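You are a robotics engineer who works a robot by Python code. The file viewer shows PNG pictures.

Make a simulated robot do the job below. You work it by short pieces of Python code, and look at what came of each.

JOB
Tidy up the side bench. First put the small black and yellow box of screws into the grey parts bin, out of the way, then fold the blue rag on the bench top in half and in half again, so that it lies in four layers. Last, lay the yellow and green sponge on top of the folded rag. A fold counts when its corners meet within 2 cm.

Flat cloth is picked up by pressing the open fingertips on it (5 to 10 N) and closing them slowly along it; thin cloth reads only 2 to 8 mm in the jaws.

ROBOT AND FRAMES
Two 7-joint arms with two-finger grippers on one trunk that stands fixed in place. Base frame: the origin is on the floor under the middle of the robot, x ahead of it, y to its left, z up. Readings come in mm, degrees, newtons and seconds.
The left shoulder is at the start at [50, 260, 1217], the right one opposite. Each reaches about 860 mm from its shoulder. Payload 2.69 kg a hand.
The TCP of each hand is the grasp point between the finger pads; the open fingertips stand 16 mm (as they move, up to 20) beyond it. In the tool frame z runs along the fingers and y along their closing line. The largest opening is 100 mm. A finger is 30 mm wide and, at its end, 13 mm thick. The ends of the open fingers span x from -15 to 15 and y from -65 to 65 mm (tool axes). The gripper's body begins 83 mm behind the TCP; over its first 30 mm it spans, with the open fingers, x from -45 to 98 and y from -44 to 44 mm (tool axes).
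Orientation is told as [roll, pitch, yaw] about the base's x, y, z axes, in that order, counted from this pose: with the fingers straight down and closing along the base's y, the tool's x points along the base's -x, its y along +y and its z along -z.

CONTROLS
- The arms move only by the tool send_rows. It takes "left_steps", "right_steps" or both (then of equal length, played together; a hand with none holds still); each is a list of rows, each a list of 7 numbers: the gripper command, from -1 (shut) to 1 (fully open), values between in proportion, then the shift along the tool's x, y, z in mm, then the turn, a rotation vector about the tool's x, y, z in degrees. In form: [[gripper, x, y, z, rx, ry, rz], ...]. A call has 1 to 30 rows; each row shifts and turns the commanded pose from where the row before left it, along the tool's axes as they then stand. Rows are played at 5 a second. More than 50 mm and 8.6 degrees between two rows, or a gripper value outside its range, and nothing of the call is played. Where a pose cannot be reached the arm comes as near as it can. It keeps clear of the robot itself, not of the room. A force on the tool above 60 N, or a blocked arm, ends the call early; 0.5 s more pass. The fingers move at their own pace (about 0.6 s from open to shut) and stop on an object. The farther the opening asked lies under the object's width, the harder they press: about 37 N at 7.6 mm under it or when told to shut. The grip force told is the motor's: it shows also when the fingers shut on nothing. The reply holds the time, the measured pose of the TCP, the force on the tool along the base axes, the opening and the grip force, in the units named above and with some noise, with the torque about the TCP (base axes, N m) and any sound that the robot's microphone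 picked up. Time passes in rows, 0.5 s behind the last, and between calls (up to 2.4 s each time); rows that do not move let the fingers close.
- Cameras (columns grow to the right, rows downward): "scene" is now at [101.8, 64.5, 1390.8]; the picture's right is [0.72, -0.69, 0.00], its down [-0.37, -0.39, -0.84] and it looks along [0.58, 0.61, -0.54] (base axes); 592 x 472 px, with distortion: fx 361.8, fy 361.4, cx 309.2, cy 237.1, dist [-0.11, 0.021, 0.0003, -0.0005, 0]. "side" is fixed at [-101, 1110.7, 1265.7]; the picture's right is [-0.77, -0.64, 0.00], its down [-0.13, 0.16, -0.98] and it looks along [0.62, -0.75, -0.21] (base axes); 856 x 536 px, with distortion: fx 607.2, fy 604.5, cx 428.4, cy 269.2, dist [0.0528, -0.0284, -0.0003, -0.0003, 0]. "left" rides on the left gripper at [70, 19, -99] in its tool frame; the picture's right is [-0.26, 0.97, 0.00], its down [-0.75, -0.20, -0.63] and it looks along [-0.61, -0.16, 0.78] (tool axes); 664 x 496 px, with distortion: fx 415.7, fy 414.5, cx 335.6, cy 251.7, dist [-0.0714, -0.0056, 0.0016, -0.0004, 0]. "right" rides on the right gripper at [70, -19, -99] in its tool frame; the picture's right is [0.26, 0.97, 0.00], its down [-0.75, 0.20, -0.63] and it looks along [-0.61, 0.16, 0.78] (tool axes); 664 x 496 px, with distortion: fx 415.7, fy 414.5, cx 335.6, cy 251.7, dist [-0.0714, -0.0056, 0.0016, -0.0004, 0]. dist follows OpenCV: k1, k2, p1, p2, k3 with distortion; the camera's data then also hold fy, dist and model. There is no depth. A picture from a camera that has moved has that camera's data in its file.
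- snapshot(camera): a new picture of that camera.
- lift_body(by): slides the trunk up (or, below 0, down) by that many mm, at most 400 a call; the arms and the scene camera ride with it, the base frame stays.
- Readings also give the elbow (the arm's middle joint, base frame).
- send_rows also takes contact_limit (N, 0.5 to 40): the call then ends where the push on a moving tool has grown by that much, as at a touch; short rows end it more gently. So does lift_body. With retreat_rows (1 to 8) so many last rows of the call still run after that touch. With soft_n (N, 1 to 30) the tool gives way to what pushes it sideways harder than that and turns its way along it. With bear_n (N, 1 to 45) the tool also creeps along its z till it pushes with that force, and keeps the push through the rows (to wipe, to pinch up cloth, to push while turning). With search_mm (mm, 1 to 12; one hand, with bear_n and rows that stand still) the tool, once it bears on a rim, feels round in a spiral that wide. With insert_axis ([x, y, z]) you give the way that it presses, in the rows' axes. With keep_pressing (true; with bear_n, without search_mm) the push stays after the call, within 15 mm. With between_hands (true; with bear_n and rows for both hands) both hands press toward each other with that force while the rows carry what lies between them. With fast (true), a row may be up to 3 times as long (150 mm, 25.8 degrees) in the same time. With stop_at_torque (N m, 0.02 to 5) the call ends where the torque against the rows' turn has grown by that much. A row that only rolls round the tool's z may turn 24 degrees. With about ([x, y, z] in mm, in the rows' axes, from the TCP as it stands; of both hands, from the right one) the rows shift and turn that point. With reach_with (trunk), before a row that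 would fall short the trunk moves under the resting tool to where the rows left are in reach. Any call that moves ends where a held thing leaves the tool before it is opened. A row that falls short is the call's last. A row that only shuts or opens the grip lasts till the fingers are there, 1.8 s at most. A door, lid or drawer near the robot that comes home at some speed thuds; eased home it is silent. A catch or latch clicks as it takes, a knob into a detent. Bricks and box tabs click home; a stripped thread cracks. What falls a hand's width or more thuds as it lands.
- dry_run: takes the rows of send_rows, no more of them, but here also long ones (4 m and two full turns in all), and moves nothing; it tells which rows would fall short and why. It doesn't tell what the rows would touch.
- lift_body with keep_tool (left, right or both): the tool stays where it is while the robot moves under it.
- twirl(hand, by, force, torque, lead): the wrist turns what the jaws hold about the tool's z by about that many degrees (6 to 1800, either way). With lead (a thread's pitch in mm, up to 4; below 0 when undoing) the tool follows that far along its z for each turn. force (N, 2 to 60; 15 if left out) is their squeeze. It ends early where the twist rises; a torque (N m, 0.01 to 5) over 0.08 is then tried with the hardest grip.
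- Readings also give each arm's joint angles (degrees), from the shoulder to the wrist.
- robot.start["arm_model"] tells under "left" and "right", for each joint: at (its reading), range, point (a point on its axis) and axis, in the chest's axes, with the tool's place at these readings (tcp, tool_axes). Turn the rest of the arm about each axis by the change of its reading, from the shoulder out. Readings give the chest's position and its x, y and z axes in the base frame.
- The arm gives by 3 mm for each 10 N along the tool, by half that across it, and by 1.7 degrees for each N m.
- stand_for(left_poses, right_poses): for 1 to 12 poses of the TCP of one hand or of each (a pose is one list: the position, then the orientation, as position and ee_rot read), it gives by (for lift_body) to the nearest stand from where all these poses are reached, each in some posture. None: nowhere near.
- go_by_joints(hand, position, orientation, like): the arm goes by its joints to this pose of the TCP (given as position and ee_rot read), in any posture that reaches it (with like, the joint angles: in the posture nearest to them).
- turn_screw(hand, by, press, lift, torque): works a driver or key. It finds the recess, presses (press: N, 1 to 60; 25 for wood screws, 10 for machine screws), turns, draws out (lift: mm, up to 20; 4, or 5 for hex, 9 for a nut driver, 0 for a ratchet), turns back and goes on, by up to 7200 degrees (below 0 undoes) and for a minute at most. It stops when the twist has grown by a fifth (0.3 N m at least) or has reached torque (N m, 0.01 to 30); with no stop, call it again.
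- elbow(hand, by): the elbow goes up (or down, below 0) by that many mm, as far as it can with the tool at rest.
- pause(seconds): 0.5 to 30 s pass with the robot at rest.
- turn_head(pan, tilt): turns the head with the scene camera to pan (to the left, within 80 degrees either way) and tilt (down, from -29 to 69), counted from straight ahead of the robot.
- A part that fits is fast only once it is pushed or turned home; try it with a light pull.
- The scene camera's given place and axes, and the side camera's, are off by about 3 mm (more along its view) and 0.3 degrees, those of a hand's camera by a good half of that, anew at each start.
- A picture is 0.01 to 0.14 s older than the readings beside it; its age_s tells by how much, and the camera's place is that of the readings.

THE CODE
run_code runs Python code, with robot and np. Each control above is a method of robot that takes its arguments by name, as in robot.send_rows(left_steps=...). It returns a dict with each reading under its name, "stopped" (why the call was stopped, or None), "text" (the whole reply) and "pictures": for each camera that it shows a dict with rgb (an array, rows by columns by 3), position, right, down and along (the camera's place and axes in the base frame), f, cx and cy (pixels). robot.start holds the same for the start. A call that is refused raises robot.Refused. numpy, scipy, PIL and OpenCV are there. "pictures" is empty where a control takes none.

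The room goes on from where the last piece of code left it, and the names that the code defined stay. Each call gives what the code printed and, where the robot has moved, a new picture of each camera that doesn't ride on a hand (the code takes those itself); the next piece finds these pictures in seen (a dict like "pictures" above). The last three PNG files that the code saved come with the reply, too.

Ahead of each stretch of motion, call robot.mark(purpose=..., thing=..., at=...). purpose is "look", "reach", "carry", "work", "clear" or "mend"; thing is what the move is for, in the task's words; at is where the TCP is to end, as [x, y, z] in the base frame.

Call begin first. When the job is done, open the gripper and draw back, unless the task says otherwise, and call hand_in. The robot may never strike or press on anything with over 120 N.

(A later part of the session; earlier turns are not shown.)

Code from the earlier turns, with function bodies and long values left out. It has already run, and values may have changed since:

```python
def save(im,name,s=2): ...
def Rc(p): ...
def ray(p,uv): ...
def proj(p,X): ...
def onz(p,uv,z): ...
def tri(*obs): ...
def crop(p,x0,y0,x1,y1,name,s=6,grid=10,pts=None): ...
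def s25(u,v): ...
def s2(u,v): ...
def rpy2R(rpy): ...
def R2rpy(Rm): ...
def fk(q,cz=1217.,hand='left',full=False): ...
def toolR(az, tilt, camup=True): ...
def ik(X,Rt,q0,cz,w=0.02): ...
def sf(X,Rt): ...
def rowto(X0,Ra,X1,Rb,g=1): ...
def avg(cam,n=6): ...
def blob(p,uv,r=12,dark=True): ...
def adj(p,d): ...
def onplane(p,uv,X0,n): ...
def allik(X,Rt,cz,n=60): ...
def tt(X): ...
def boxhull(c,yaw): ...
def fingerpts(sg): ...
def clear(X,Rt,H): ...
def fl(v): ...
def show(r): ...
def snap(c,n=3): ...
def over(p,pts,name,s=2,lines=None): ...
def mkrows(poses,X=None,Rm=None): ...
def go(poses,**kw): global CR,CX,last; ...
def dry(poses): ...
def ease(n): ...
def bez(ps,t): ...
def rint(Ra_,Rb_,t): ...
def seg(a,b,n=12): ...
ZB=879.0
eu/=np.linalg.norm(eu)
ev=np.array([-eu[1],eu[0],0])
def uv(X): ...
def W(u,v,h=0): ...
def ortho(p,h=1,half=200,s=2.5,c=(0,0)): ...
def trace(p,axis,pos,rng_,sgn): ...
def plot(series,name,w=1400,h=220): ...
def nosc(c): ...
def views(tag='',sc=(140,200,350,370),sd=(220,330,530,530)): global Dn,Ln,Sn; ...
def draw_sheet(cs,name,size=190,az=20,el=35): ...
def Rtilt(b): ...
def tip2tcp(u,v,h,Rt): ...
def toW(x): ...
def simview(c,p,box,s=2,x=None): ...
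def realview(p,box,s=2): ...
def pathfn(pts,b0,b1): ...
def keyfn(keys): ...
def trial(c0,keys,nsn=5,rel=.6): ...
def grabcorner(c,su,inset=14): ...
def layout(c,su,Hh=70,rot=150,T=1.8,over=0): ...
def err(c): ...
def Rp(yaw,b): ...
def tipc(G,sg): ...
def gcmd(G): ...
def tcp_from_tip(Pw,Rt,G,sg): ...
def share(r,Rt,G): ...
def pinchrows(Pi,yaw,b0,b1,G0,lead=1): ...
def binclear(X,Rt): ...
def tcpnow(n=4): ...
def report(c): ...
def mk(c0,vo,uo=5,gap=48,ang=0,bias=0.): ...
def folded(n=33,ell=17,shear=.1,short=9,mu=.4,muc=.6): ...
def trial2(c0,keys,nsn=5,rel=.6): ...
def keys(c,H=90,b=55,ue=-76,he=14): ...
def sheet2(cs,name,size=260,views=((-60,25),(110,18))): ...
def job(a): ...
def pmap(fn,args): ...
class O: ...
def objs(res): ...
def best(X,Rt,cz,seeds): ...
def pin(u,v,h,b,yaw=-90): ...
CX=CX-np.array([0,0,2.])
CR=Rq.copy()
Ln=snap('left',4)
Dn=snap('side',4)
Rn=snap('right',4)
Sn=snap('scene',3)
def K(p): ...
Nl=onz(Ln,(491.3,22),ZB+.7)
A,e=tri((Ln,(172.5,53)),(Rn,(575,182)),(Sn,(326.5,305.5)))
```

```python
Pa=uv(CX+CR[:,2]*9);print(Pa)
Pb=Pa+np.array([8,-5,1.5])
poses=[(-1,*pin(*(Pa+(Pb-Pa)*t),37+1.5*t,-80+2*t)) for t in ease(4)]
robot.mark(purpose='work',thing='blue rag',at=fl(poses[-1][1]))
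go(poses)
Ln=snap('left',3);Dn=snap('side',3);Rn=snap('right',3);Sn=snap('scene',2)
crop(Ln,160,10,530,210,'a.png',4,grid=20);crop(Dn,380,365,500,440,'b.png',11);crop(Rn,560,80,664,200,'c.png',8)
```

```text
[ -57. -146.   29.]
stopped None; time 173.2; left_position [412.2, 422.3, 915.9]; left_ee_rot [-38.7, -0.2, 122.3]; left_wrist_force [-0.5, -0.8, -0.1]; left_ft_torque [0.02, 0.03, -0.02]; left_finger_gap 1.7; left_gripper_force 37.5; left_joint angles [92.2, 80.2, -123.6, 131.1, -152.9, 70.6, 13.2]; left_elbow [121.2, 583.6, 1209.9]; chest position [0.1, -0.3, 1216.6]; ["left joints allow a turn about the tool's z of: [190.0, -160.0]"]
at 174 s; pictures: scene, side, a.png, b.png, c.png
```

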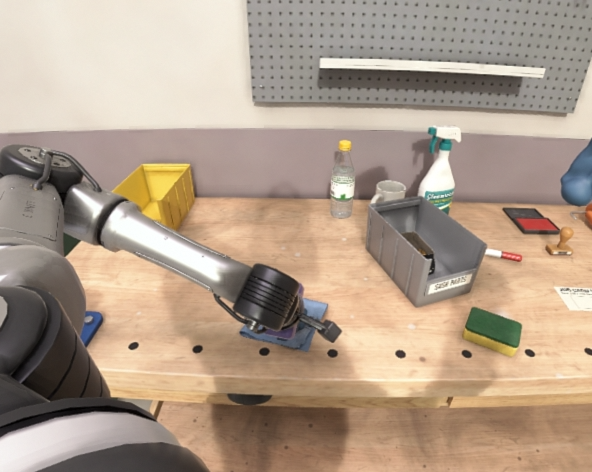

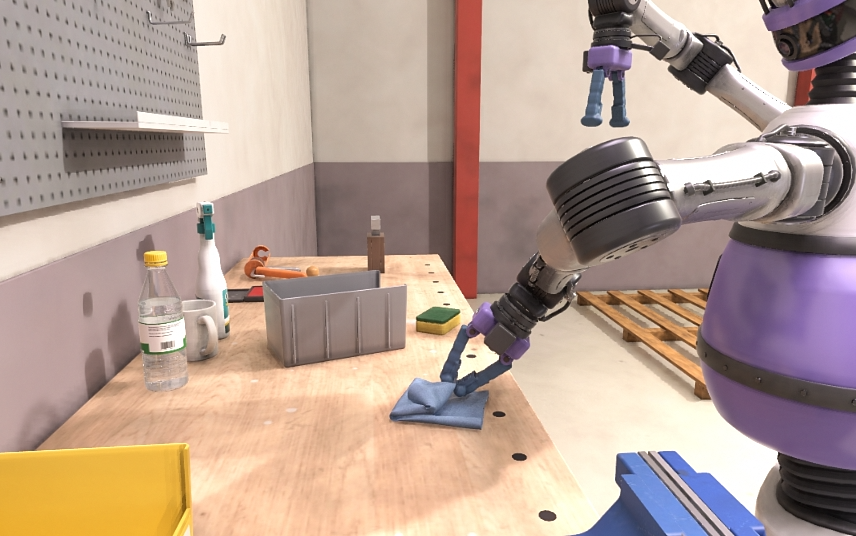

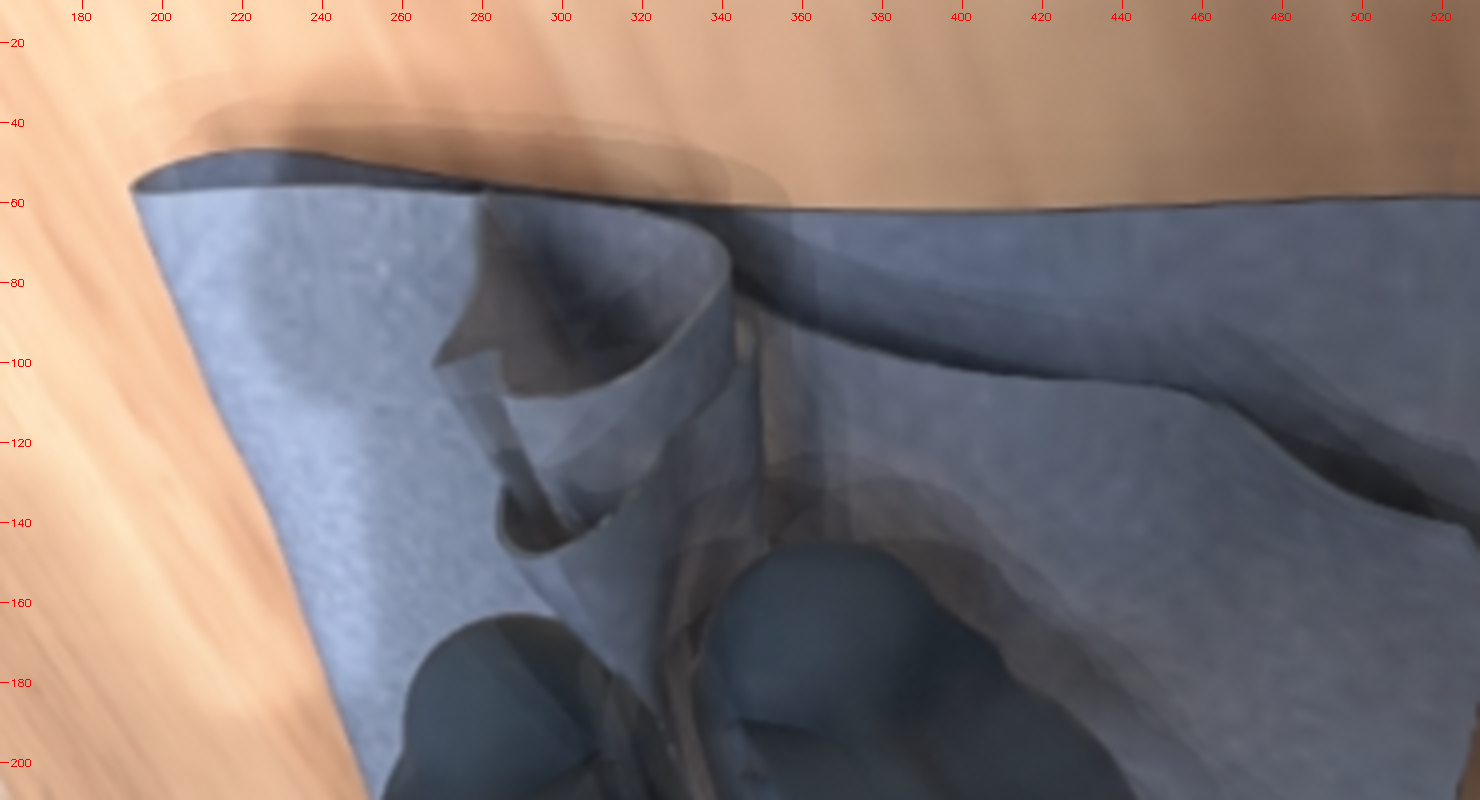

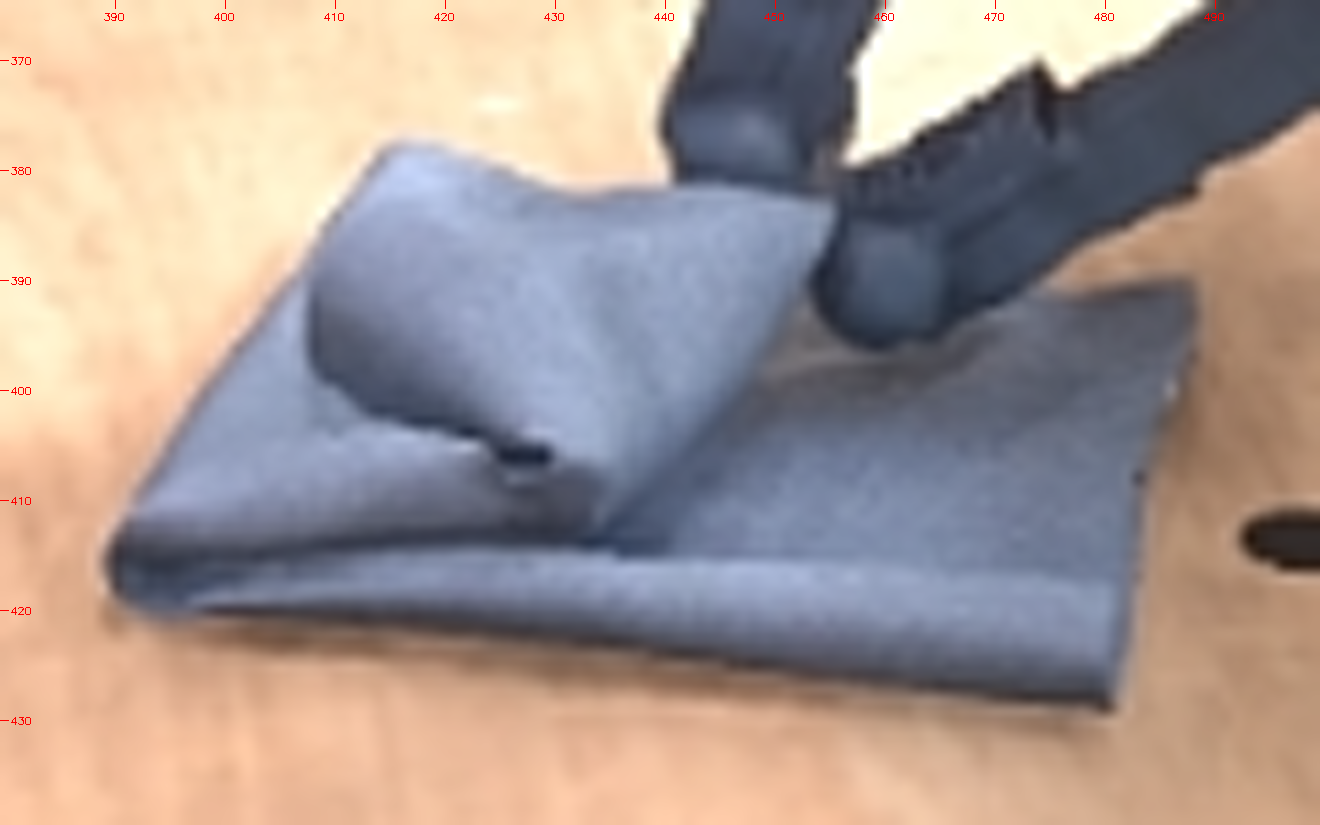

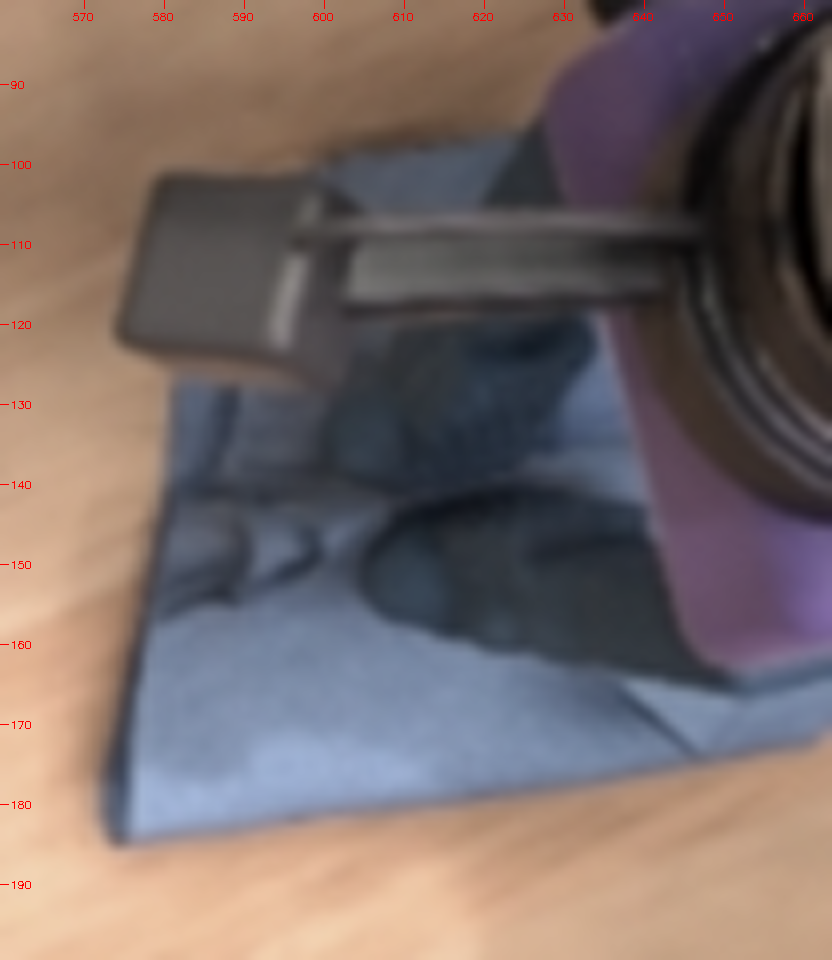

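```python
A,e=tri((Ln,(192,56.5)),(Rn,(574,185)));print('apex',uv(A),e)
for p in((230,56),(282,57),(325,63),(342,75)):
    print('flap edge',[np.round(uv(onz(Ln,p,ZB+h))[:2],1).tolist() for h in(8,12,16,20)])
for p in((580,156),(581,142)): print([np.round(uv(onz(Rn,p,ZB+h))[:2],1).tolist() for h in(8,12,16,20)])
print('pinch',uv(np.array(last['left_position'])+CR[:,2]*9))
R0=CR.copy();X0=CX.copy()
Pl=X0+R0@tipc(1.7,1);print('lower tip',uv(Pl))
d=Rp(-78,90)[:,2]   # horizontal, toward the fold
poses=[(gcmd(9),X0,R0)]
Pl=X0+R0@tipc(9,1)
for G,back,up,side,b,yaw in((22,8,3,0,38,-78),(32,22,8,0,35,-78),(36,36,18,-1,31,-78),(38,46,34,-4,26,-78),(40,51,54,-10,21,-78),(40,52,74,-18,16,-78),(40,50,88,-26,12,-78),(40,48,94,-31,10,-78)):
    Rt=Rp(yaw,b);poses.append((gcmd(G),tcp_from_tip(Pl-d*back+np.array([0,0,up])+ev*side,Rt,G,1),Rt))
q=np.array(last['left_joint angles'])
for g,X,Rt in poses:
    G=(g+1)*50;q,e=ik(X,Rt,q,1216.5);print(np.round(q),round(e,1),np.round(uv(X+Rt@tipc(G,1))),np.round(uv(X+Rt@tipc(G,-1))))
```

```text
apex [  22.2 -182.8   16.1] [0.3, 0.3]
flap edge [[11.1, -181.1], [5.7, -183.4], [0.4, -185.6], [-5.0, -187.9]]
flap edge [[-15.7, -184.5], [-19.9, -186.7], [-24.1, -188.8], [-28.3, -190.9]]
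flap edge [[-33.6, -185.4], [-37.0, -187.5], [-40.5, -189.5], [-44.0, -191.6]]
flap edge [[-39.6, -182.8], [-42.8, -184.9], [-46.1, -187.1], [-49.3, -189.3]]
[[-19.6, -181.2], [-21.8, -183.6], [-23.9, -186.0], [-26.1, -188.5]]
[[-41.0, -185.1], [-43.0, -187.5], [-45.0, -189.9], [-47.0, -192.3]]
pinch [ -49.2 -148.7   29.9]
lower tip [ -55.9 -152.5   25.1]
[  92.   80. -123.  131. -152.   71.   13.] 0.0 [ -58. -153.   22.] [ -39. -149.   38.]
[  94.   81. -123.  132. -151.   72.   12.] 0.0 [ -66. -155.   25.] [ -37. -148.   49.]
[  95.   82. -122.  134. -145.   73.    9.] 0.0 [ -80. -158.   30.] [ -41. -149.   58.]
[  97.   83. -120.  135. -138.   74.    6.] 0.0 [ -93. -161.   40.] [ -50. -152.   67.]
[ 100.   83. -117.  135. -128.   76.    1.] 0.0 [-103. -166.   56.] [ -56. -156.   80.]
[ 103.   82. -115.  133. -118.   79.   -3.] 0.0 [-108. -174.   76.] [ -57. -163.   96.]
[ 106.   81. -112.  130. -108.   81.   -6.] 0.0 [-109. -182.   96.] [ -56. -171.  112.]
[ 107.   79. -111.  127. -101.   83.   -9.] 0.0 [-107. -189.  110.] [ -53. -178.  122.]
[ 108.   77. -110.  125.  -98.   84.  -10.] 0.0 [-105. -194.  116.] [ -51. -182.  126.]
at 174 s; pictures: none, as the robot has not moved
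```

```python
X0=CX+ev*3-eu*1.0
poses=[(-1,CX+(X0-CX)*.6,R0),(-1,X0,R0),(gcmd(9),X0,R0)]
Pl=X0+R0@tipc(9,1)
for G,back,up,side,b,yaw in((22,8,3,0,38,-78),(32,22,8,0,35,-78),(36,36,18,-1,31,-78),(38,46,34,-5,26,-78),(40,51,54,-14,21,-78),(40,52,74,-25,16,-78),(40,50,88,-35,12,-78),(40,48,94,-41,10,-78)):
    Rt=Rp(yaw,b);poses.append((gcmd(G),tcp_from_tip(Pl-eu*back+np.array([0,0,up])+ev*side,Rt,G,1),Rt))
robot.mark(purpose='clear',thing='blue rag',at=fl(poses[-1][1]))
go(poses)
views()
```

```text
stopped None; time 176.7; left_position [395.9, 381.2, 1009.0]; left_ee_rot [-10.1, 0.1, 122.5]; left_wrist_force [-0.1, -0.3, -0.7]; left_ft_torque [0.0, 0.03, -0.01]; left_finger_gap 40.1; left_gripper_force 0.1; left_joint angles [105.4, 79.0, -107.9, 125.9, -99.3, 83.9, -10.2]; left_elbow [133.9, 580.9, 1232.9]; chest position [0.2, -0.4, 1216.6]; ["left joints allow a turn about the tool's z of: [160.0, -180.0]"]
at 177 s; pictures: scene, side, a.png, b.png, c.png
```

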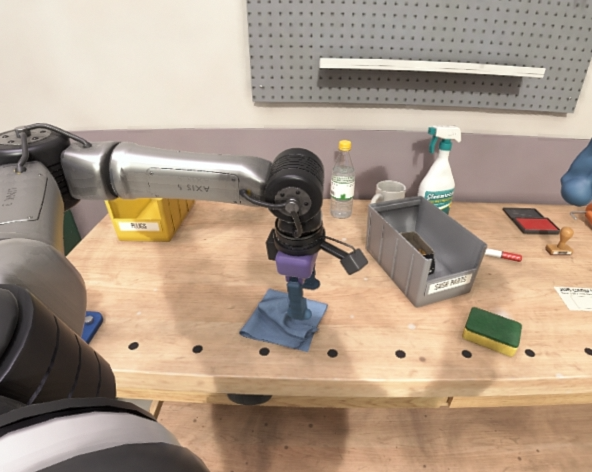

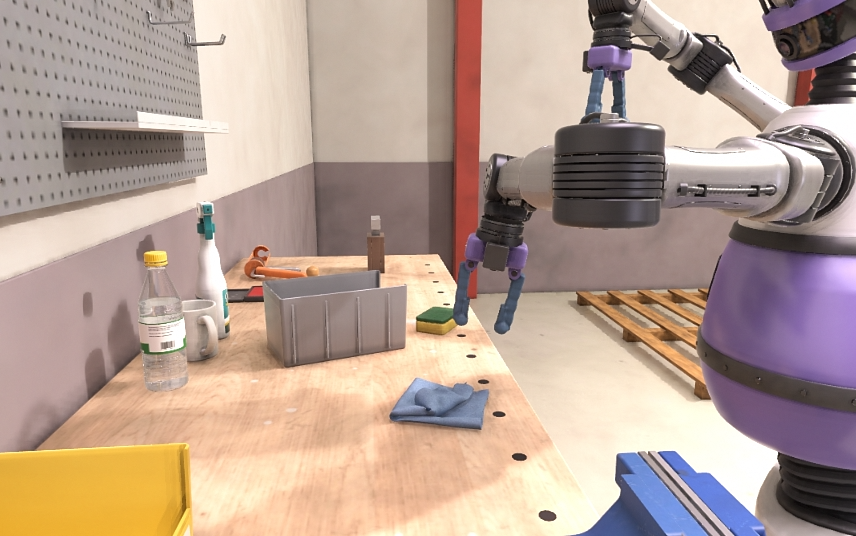

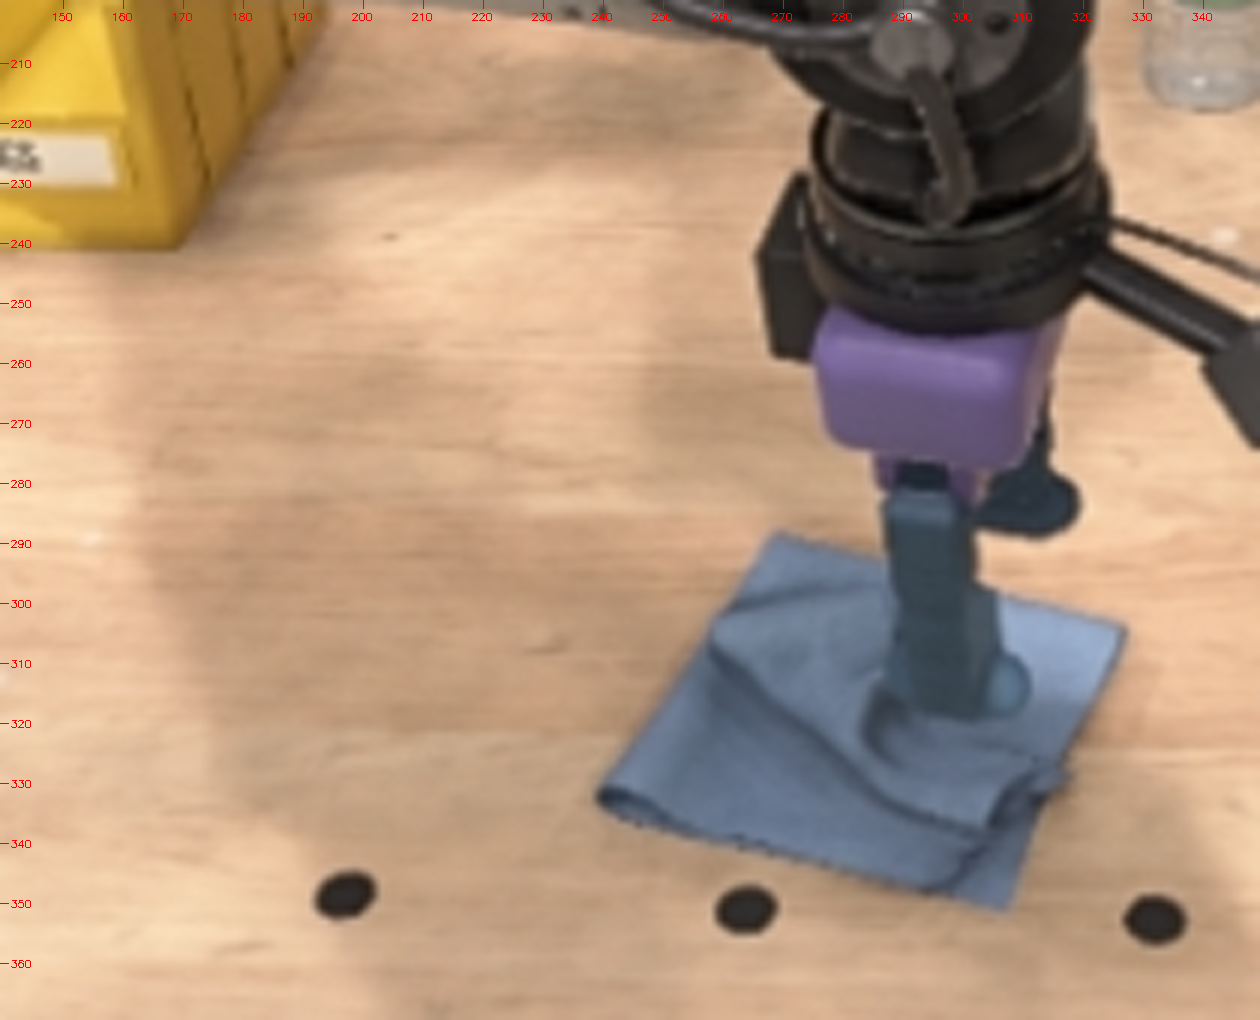

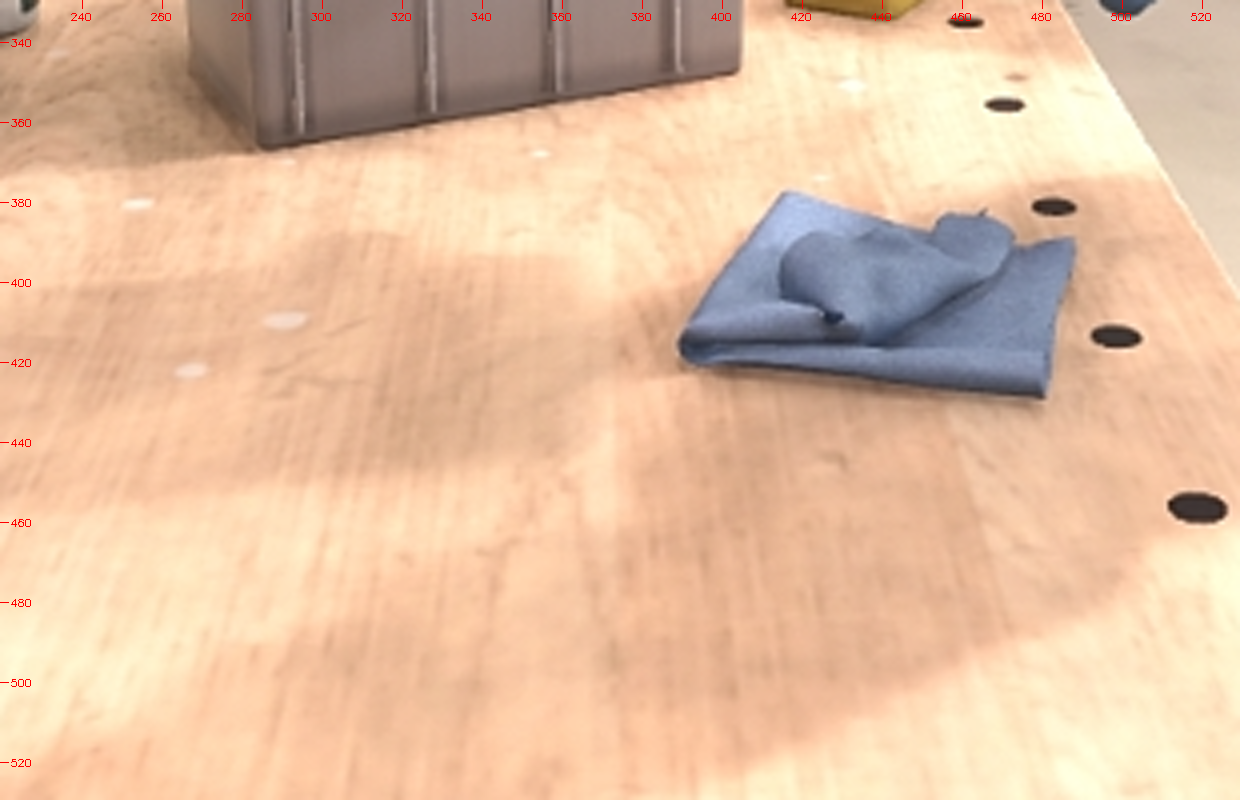

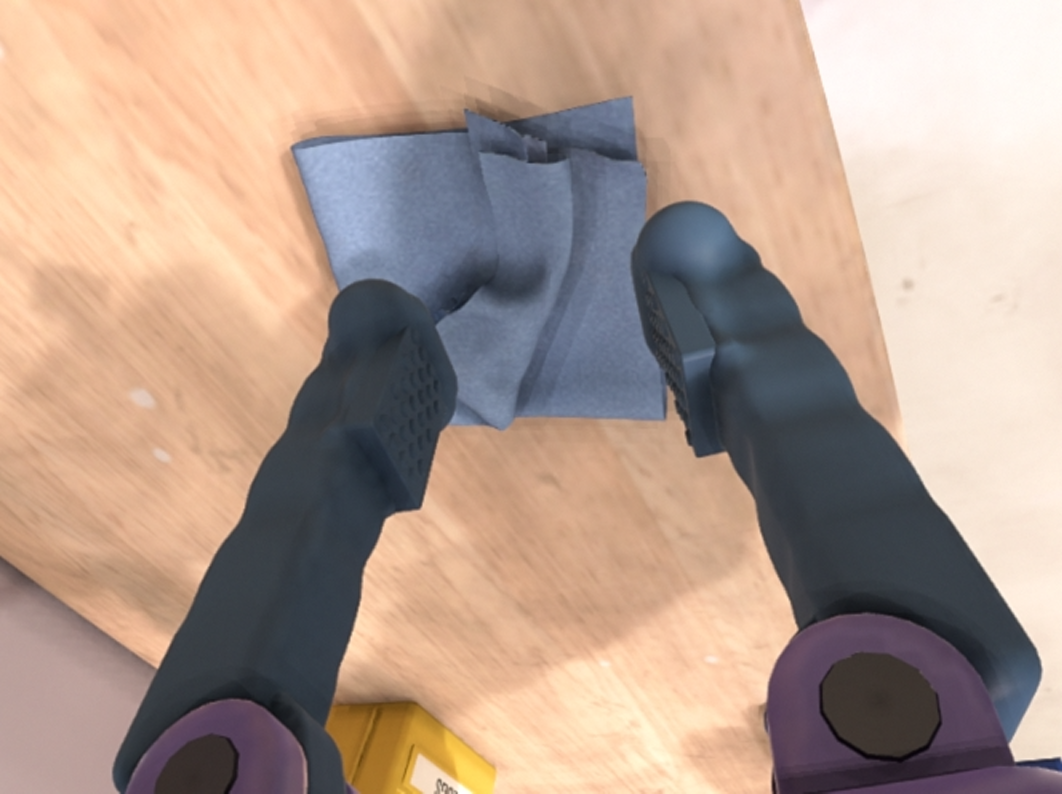

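```python
Ln=snap('left',4);Dn=snap('side',5);Rn=snap('right',5);Sn=snap('scene',5)
crop(Ln,170,50,430,280,'a.png',4.5 if False else 5,grid=10);crop(Dn,380,365,500,440,'b.png',11);crop(Rn,560,80,664,200,'c.png',8)
```

```text
at 177 s; pictures: a.png, b.png, c.png
```

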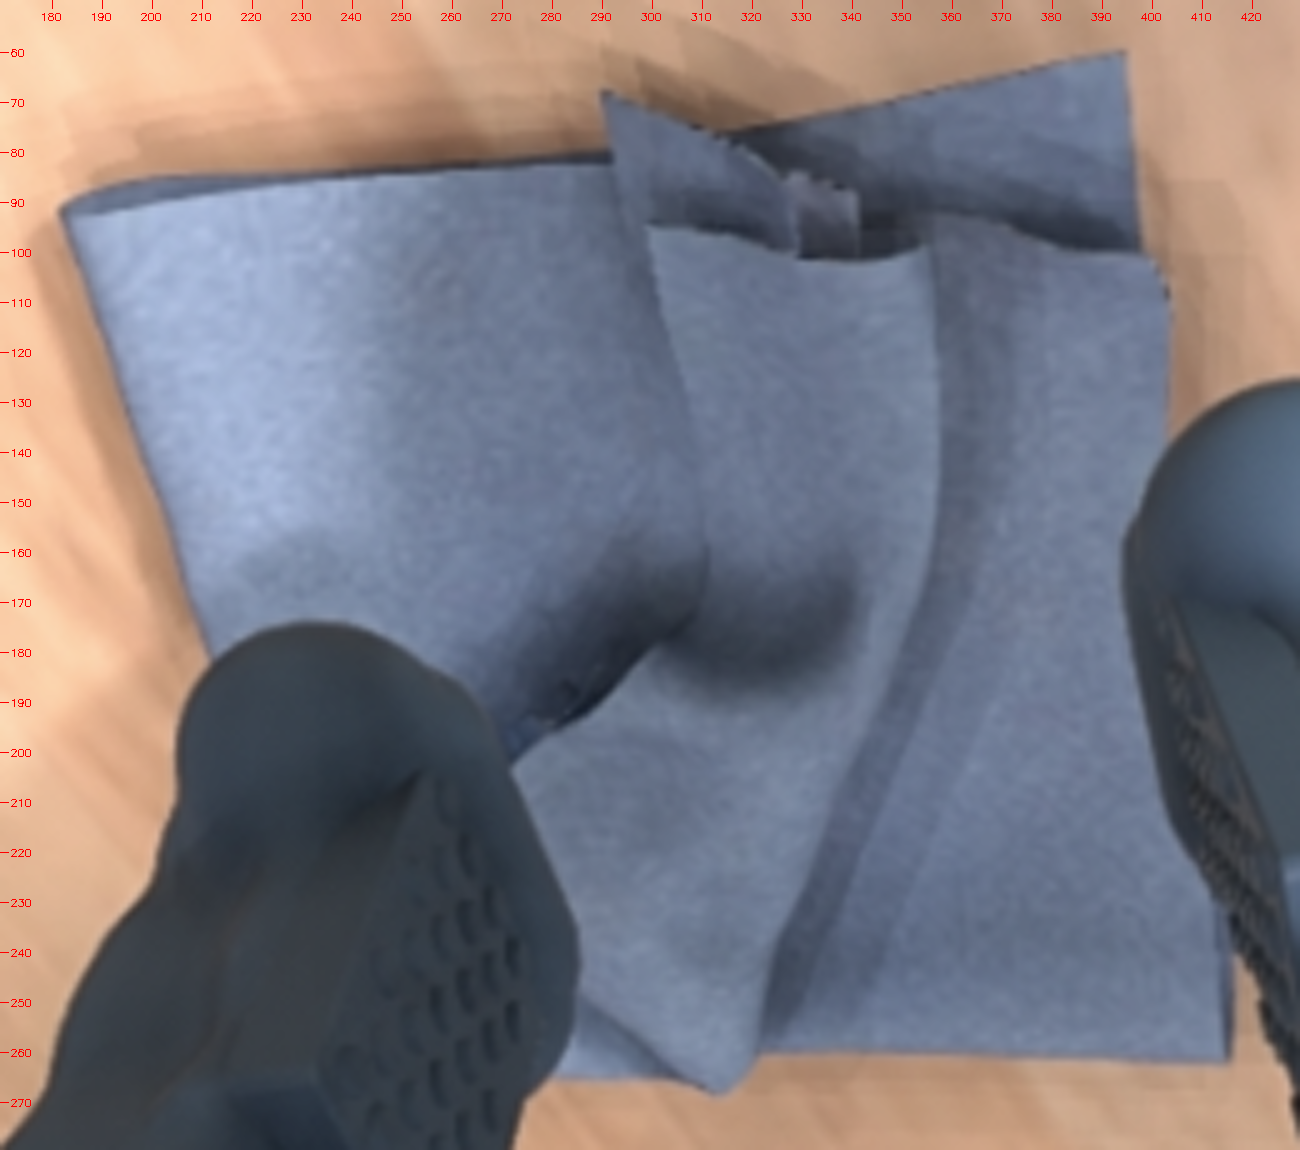

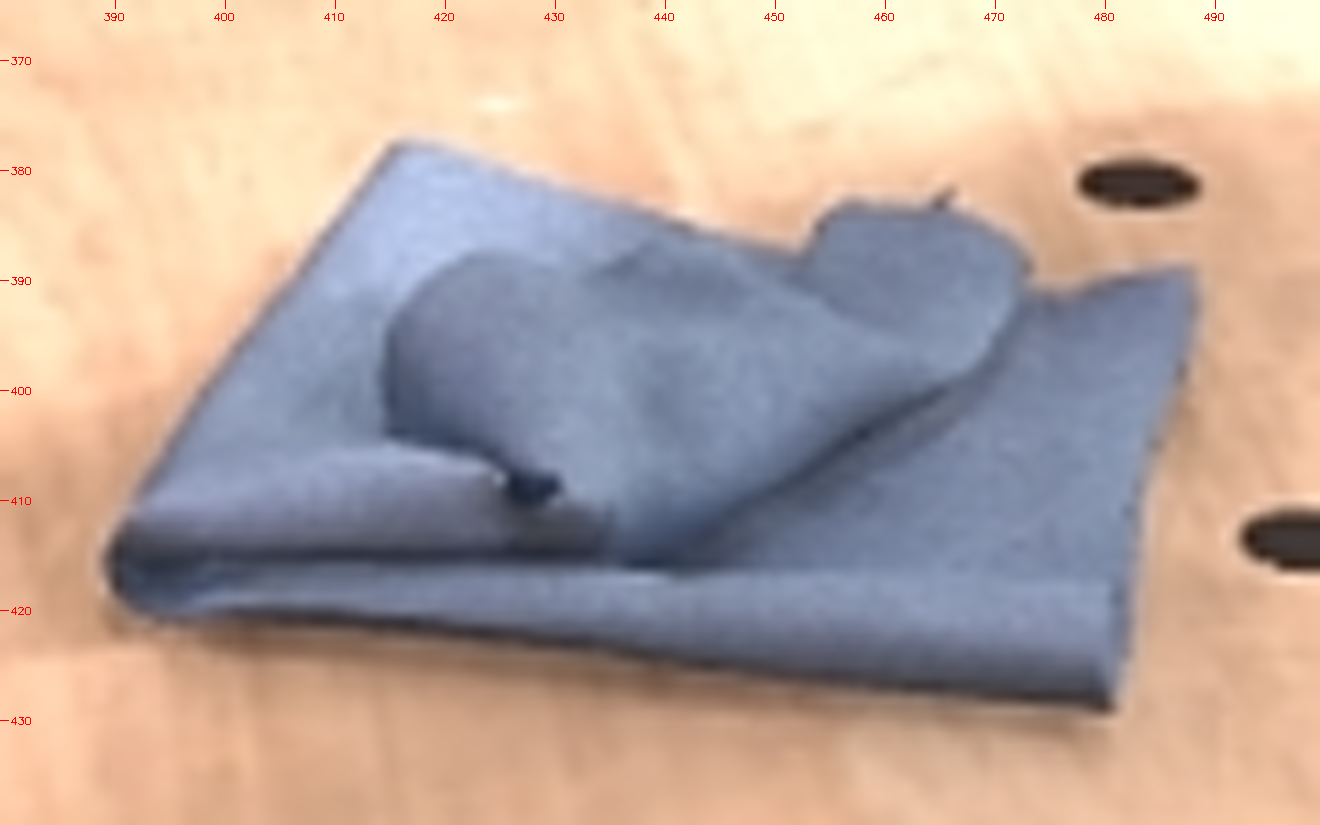

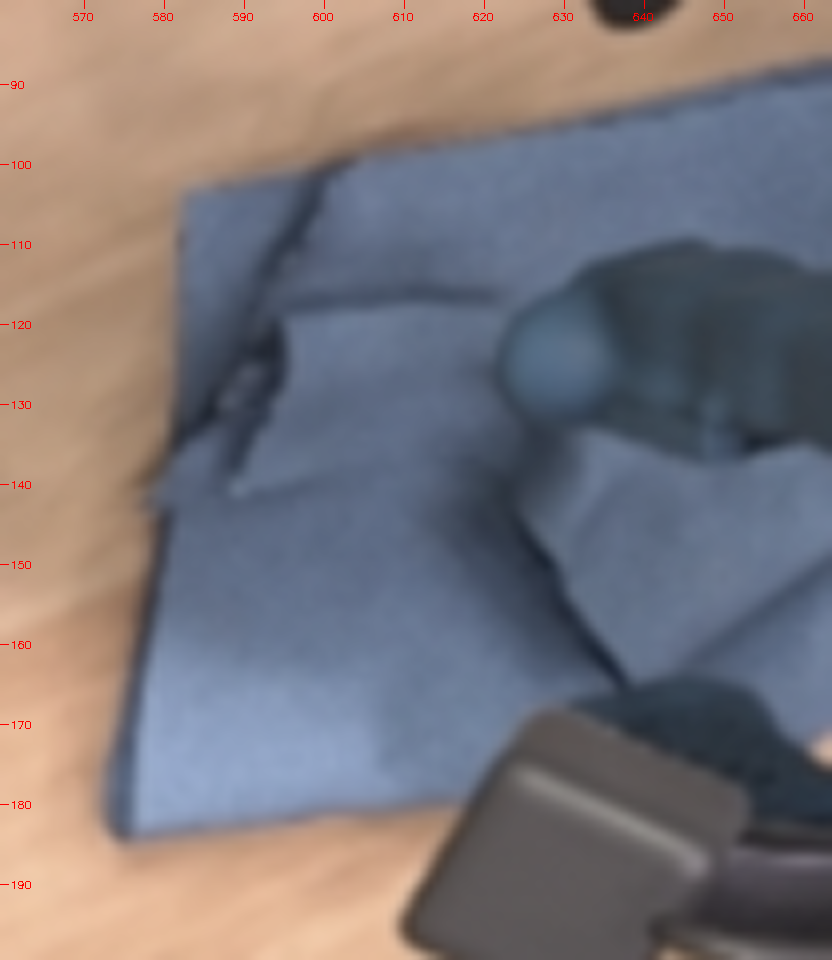

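```python
crop(Sn,235,280,335,360,'a.png',12,grid=5)
save(ortho(Ln,20,90,5.5,(-40,-125)),'b.png',1)
crop(Ln,280,60,370,130,'c.png',12,grid=5)
```

```text
at 177 s; pictures: a.png, b.png, c.png
```

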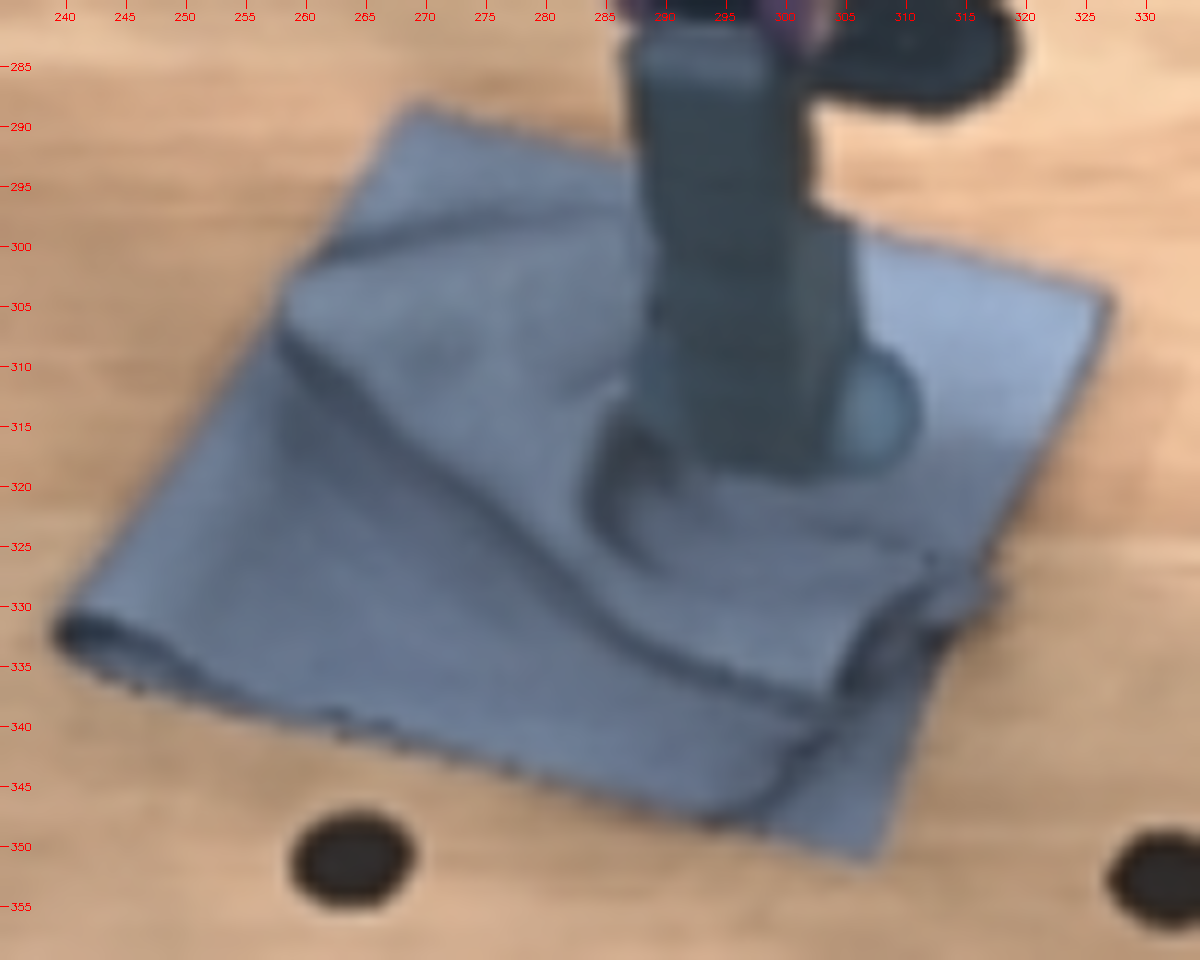

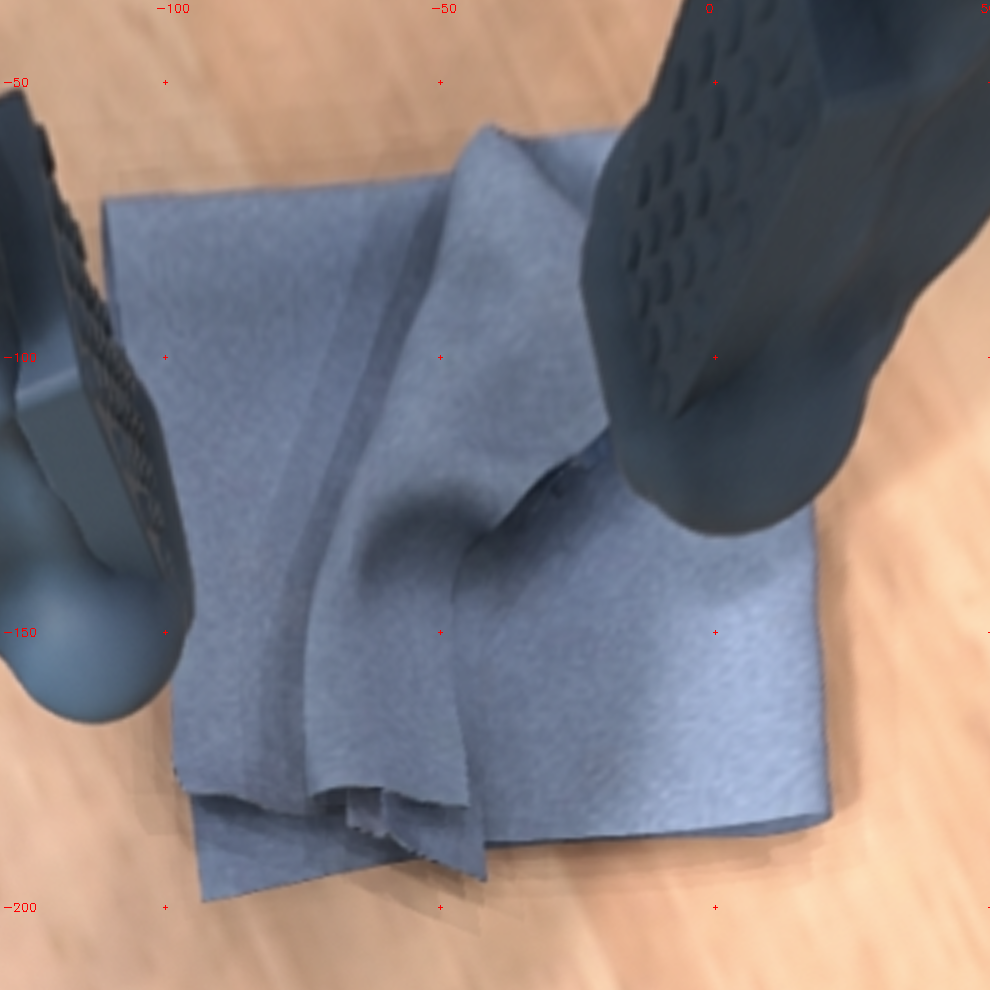

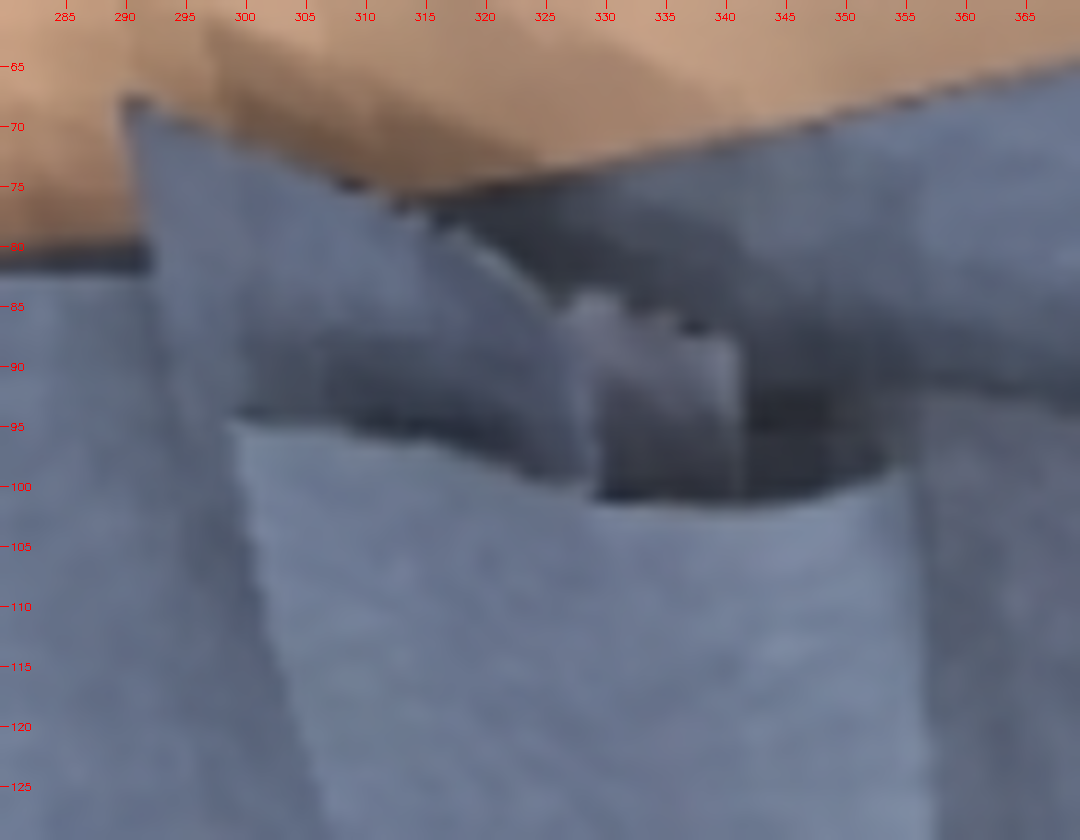

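```python
def T3(nm,*o):
    X,e=tri(*o);print(nm,np.round(uv(X),1),e);return X
Fl=T3('F_low',(Ln,(289.8,67.5)),(Sn,(318.3,328.8)),(Rn,(577.5,142.5)))
print(proj(Dn,Fl))
Ft=T3('F_top',(Ln,(299,94.5)),(Rn,(588.5,141)));print(proj(Dn,Ft),proj(Sn,Ft))
T3('crest',(Ln,(300,179)),(Dn,(439,386.5)),(Sn,(286,312)))
T3('kink',(Ln,(314,268)),(Sn,(258,306)),(Dn,(436,411)))
T3('apex open',(Ln,(181.5,91.5)),(Rn,(574.5,184)),(Sn,(327.3,304.5)))
T3('apex tube',(Dn,(389.5,415)),(Sn,(268.5,288.3)))
T3('hem fold open',(Ln,(355.5,99)),(Dn,(473,388.5)),(Sn,(304.5,337.5)))
T3('Ntop',(Ln,(400,101)),(Dn,(488,388.7)))
print('Nlow',uv(onz(Ln,(395,59.5),ZB+.7)))
# far edge: match left-camera points with the right camera's edge line
edgeR=np.array([(612,139),(618,139.5),(622,142.5),(626,147.5),(629.5,153),(633,158.5),(637.5,164.5)],float)
er=np.vstack([np.linspace(a,b,12) for a,b in zip(edgeR[:-1],edgeR[1:])])
for p in((308,140),(311,160),(307,174),(300,179),(292,188),(283,194.5),(272,202)):
    o=[(tri((Ln,p),(Rn,tuple(q)))) for q in er];i=np.argmin([e[0] for X,e in o]);print(p,np.round(uv(o[i][0]),1),o[i][1],np.round(proj(Dn,o[i][0]),1))
for p in((414.5,398),(416,392),(423,387.5),(416,404)):
    o,d=ray(Dn,p);print(p,[np.round(uv(o+d*t)).tolist() for t in(870,885,900,915)],[np.round(proj(Rn,o+d*t)[0]).tolist() for t in(870,885,900,915)])
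```

```text
F_low [ -38.1 -189.5    5. ] [1.7, 0.4, 1.3]
[[453.5 385.3]]
F_top [ -43.3 -178.4   12.5] [0.8, 0.8]
[[454.7 383.8]] [[312.  325.8]]
crest [ -38.7 -127.2   23.6] [5.1, 5.9, 5.3]
kink [-47.2 -63.1  20.3] [5.4, 2.2, 3.5]
apex open [  26.3 -179.2    8.7] [1.5, 1.2, 0.6]
apex tube [ 13.5 -49.8  10.1] [0.7, 0.7]
hem fold open [ -72.8 -176.7    9.8] [0.9, 0.4, 0.8]
Ntop [ -96.6 -176.3   12.8] [0.3, 0.3]
Nlow [ -92.4 -193.6    0.7]
(308, 140) [ -50.8 -157.7   27.7] [2.6, 2.6] [[455.6 380.2]]
(311, 160) [ -47.8 -144.1   20.5] [0.1, 0.1] [[451.1 387.7]]
(307, 174) [ -49.8 -145.6   38.7] [0.0, 0.0] [[452.8 376.1]]
(300, 179) [ -42.4 -135.8   28.2] [0.0, 0.0] [[446.  384.5]]
(292, 188) [ -40.2 -135.9   38. ] [0.0, 0.0] [[444.7 378.1]]
(283, 194.5) [ -31.8 -126.5   31. ] [0.0, 0.0] [[437.3 384.1]]
(272, 202) [ -18.2 -110.5   16.3] [0.0, 0.0] [[425.1 396.4]]
(414.5, 398) [[-17.0, -69.0, 31.0], [-12.0, -82.0, 25.0], [-8.0, -95.0, 19.0], [-3.0, -107.0, 13.0]] [[666.0, 161.0], [653.0, 162.0], [641.0, 164.0], [629.0, 165.0]]
(416, 392) [[-18.0, -73.0, 39.0], [-13.0, -86.0, 33.0], [-8.0, -99.0, 27.0], [-4.0, -111.0, 21.0]] [[667.0, 163.0], [654.0, 164.0], [642.0, 166.0], [630.0, 167.0]]
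(423, 387.5) [[-26.0, -78.0, 44.0], [-22.0, -91.0, 38.0], [-17.0, -104.0, 33.0], [-13.0, -117.0, 27.0]] [[667.0, 159.0], [655.0, 161.0], [642.0, 162.0], [630.0, 164.0]]
(416, 404) [[-20.0, -66.0, 24.0], [-15.0, -79.0, 17.0], [-11.0, -92.0, 11.0], [-6.0, -105.0, 5.0]] [[665.0, 156.0], [653.0, 157.0], [640.0, 159.0], [628.0, 160.0]]
at 177 s; pictures: none, as the robot has not moved
```

```python
CX=np.array(last['left_position'])*.5+CX*.5
X0,R0=CX.copy(),CR.copy();Gs_=48
Rs=Rp(-102,-33);Xh=tcp_from_tip(W(20,-102,52),Rs,Gs_,-1)
print(uv(Xh),uv(Xh+Rs@tipc(Gs_,1)),binclear(Xh,Rs))
poses=[(gcmd(40+8*min(1,2*t)),bez([X0,X0+eu*45+ev*35,Xh+np.array([0,0,35]),Xh],t),rint(R0,Rs,t)) for t in ease(10)]
rows=np.array(mkrows(poses));print(np.round(np.linalg.norm(rows[:,1:4],axis=1),1),np.round(np.linalg.norm(rows[:,4:],axis=1),1))
q=np.array(last['left_joint angles'])
for g,X,Rt in poses[1::2]:
    q,e=ik(X,Rt,q,1216.5);print(np.round(q),round(e,1),round(binclear(X,Rt)))
Lprev=Ln
robot.mark(purpose='mend',thing='blue rag',at=fl(Xh))
go(poses)
Ln=snap('left',4);Dn=snap('side',4);Sn=snap('scene',4);Rn=snap('right',4)
save(Ln['rgb'],'a.png',1.8);crop(Sn,235,270,335,360,'b.png',11,grid=5);crop(Dn,370,350,500,440,'c.png',10)
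```

```text
[  0.1 -97.8  79.5] [-32.5 -90.8  86.9] 129.92099927613316
[ 4.8 13.1 19.2 22.7 23.  20.3 16.  11.6  7.7  2.9] [1.4 3.7 5.5 6.7 7.2 7.2 6.7 5.5 3.7 1.4]
[ 105.   78. -108.  119.  -94.   85.  -18.] 0.0 183
[ 104.   74. -108.  104.  -85.   90.  -37.] 0.0 174
[ 100.   67. -109.   86.  -77.   97.  -56.] 0.0 164
[  95.   60. -110.   71.  -73.  103.  -69.] 0.0 145
[  92.   57. -110.   65.  -72.  106.  -75.] 0.0 130
stopped None; time 179.0; left_position [444.9, 491.0, 957.5]; left_ee_rot [32.8, 0.2, 98.3]; left_wrist_force [0.9, 0.1, -0.6]; left_ft_torque [0.0, -0.01, 0.01]; left_finger_gap 48.2; left_gripper_force 0.0; left_joint angles [94.9, 56.3, -114.8, 65.4, -70.0, 104.3, -75.2]; left_elbow [248.2, 524.6, 1223.1]; chest position [0.0, 0.2, 1213.2]; ["left joints allow a turn about the tool's z of: [90.0, -250.0]"]
at 179 s; pictures: scene, side, a.png, b.png, c.png
```

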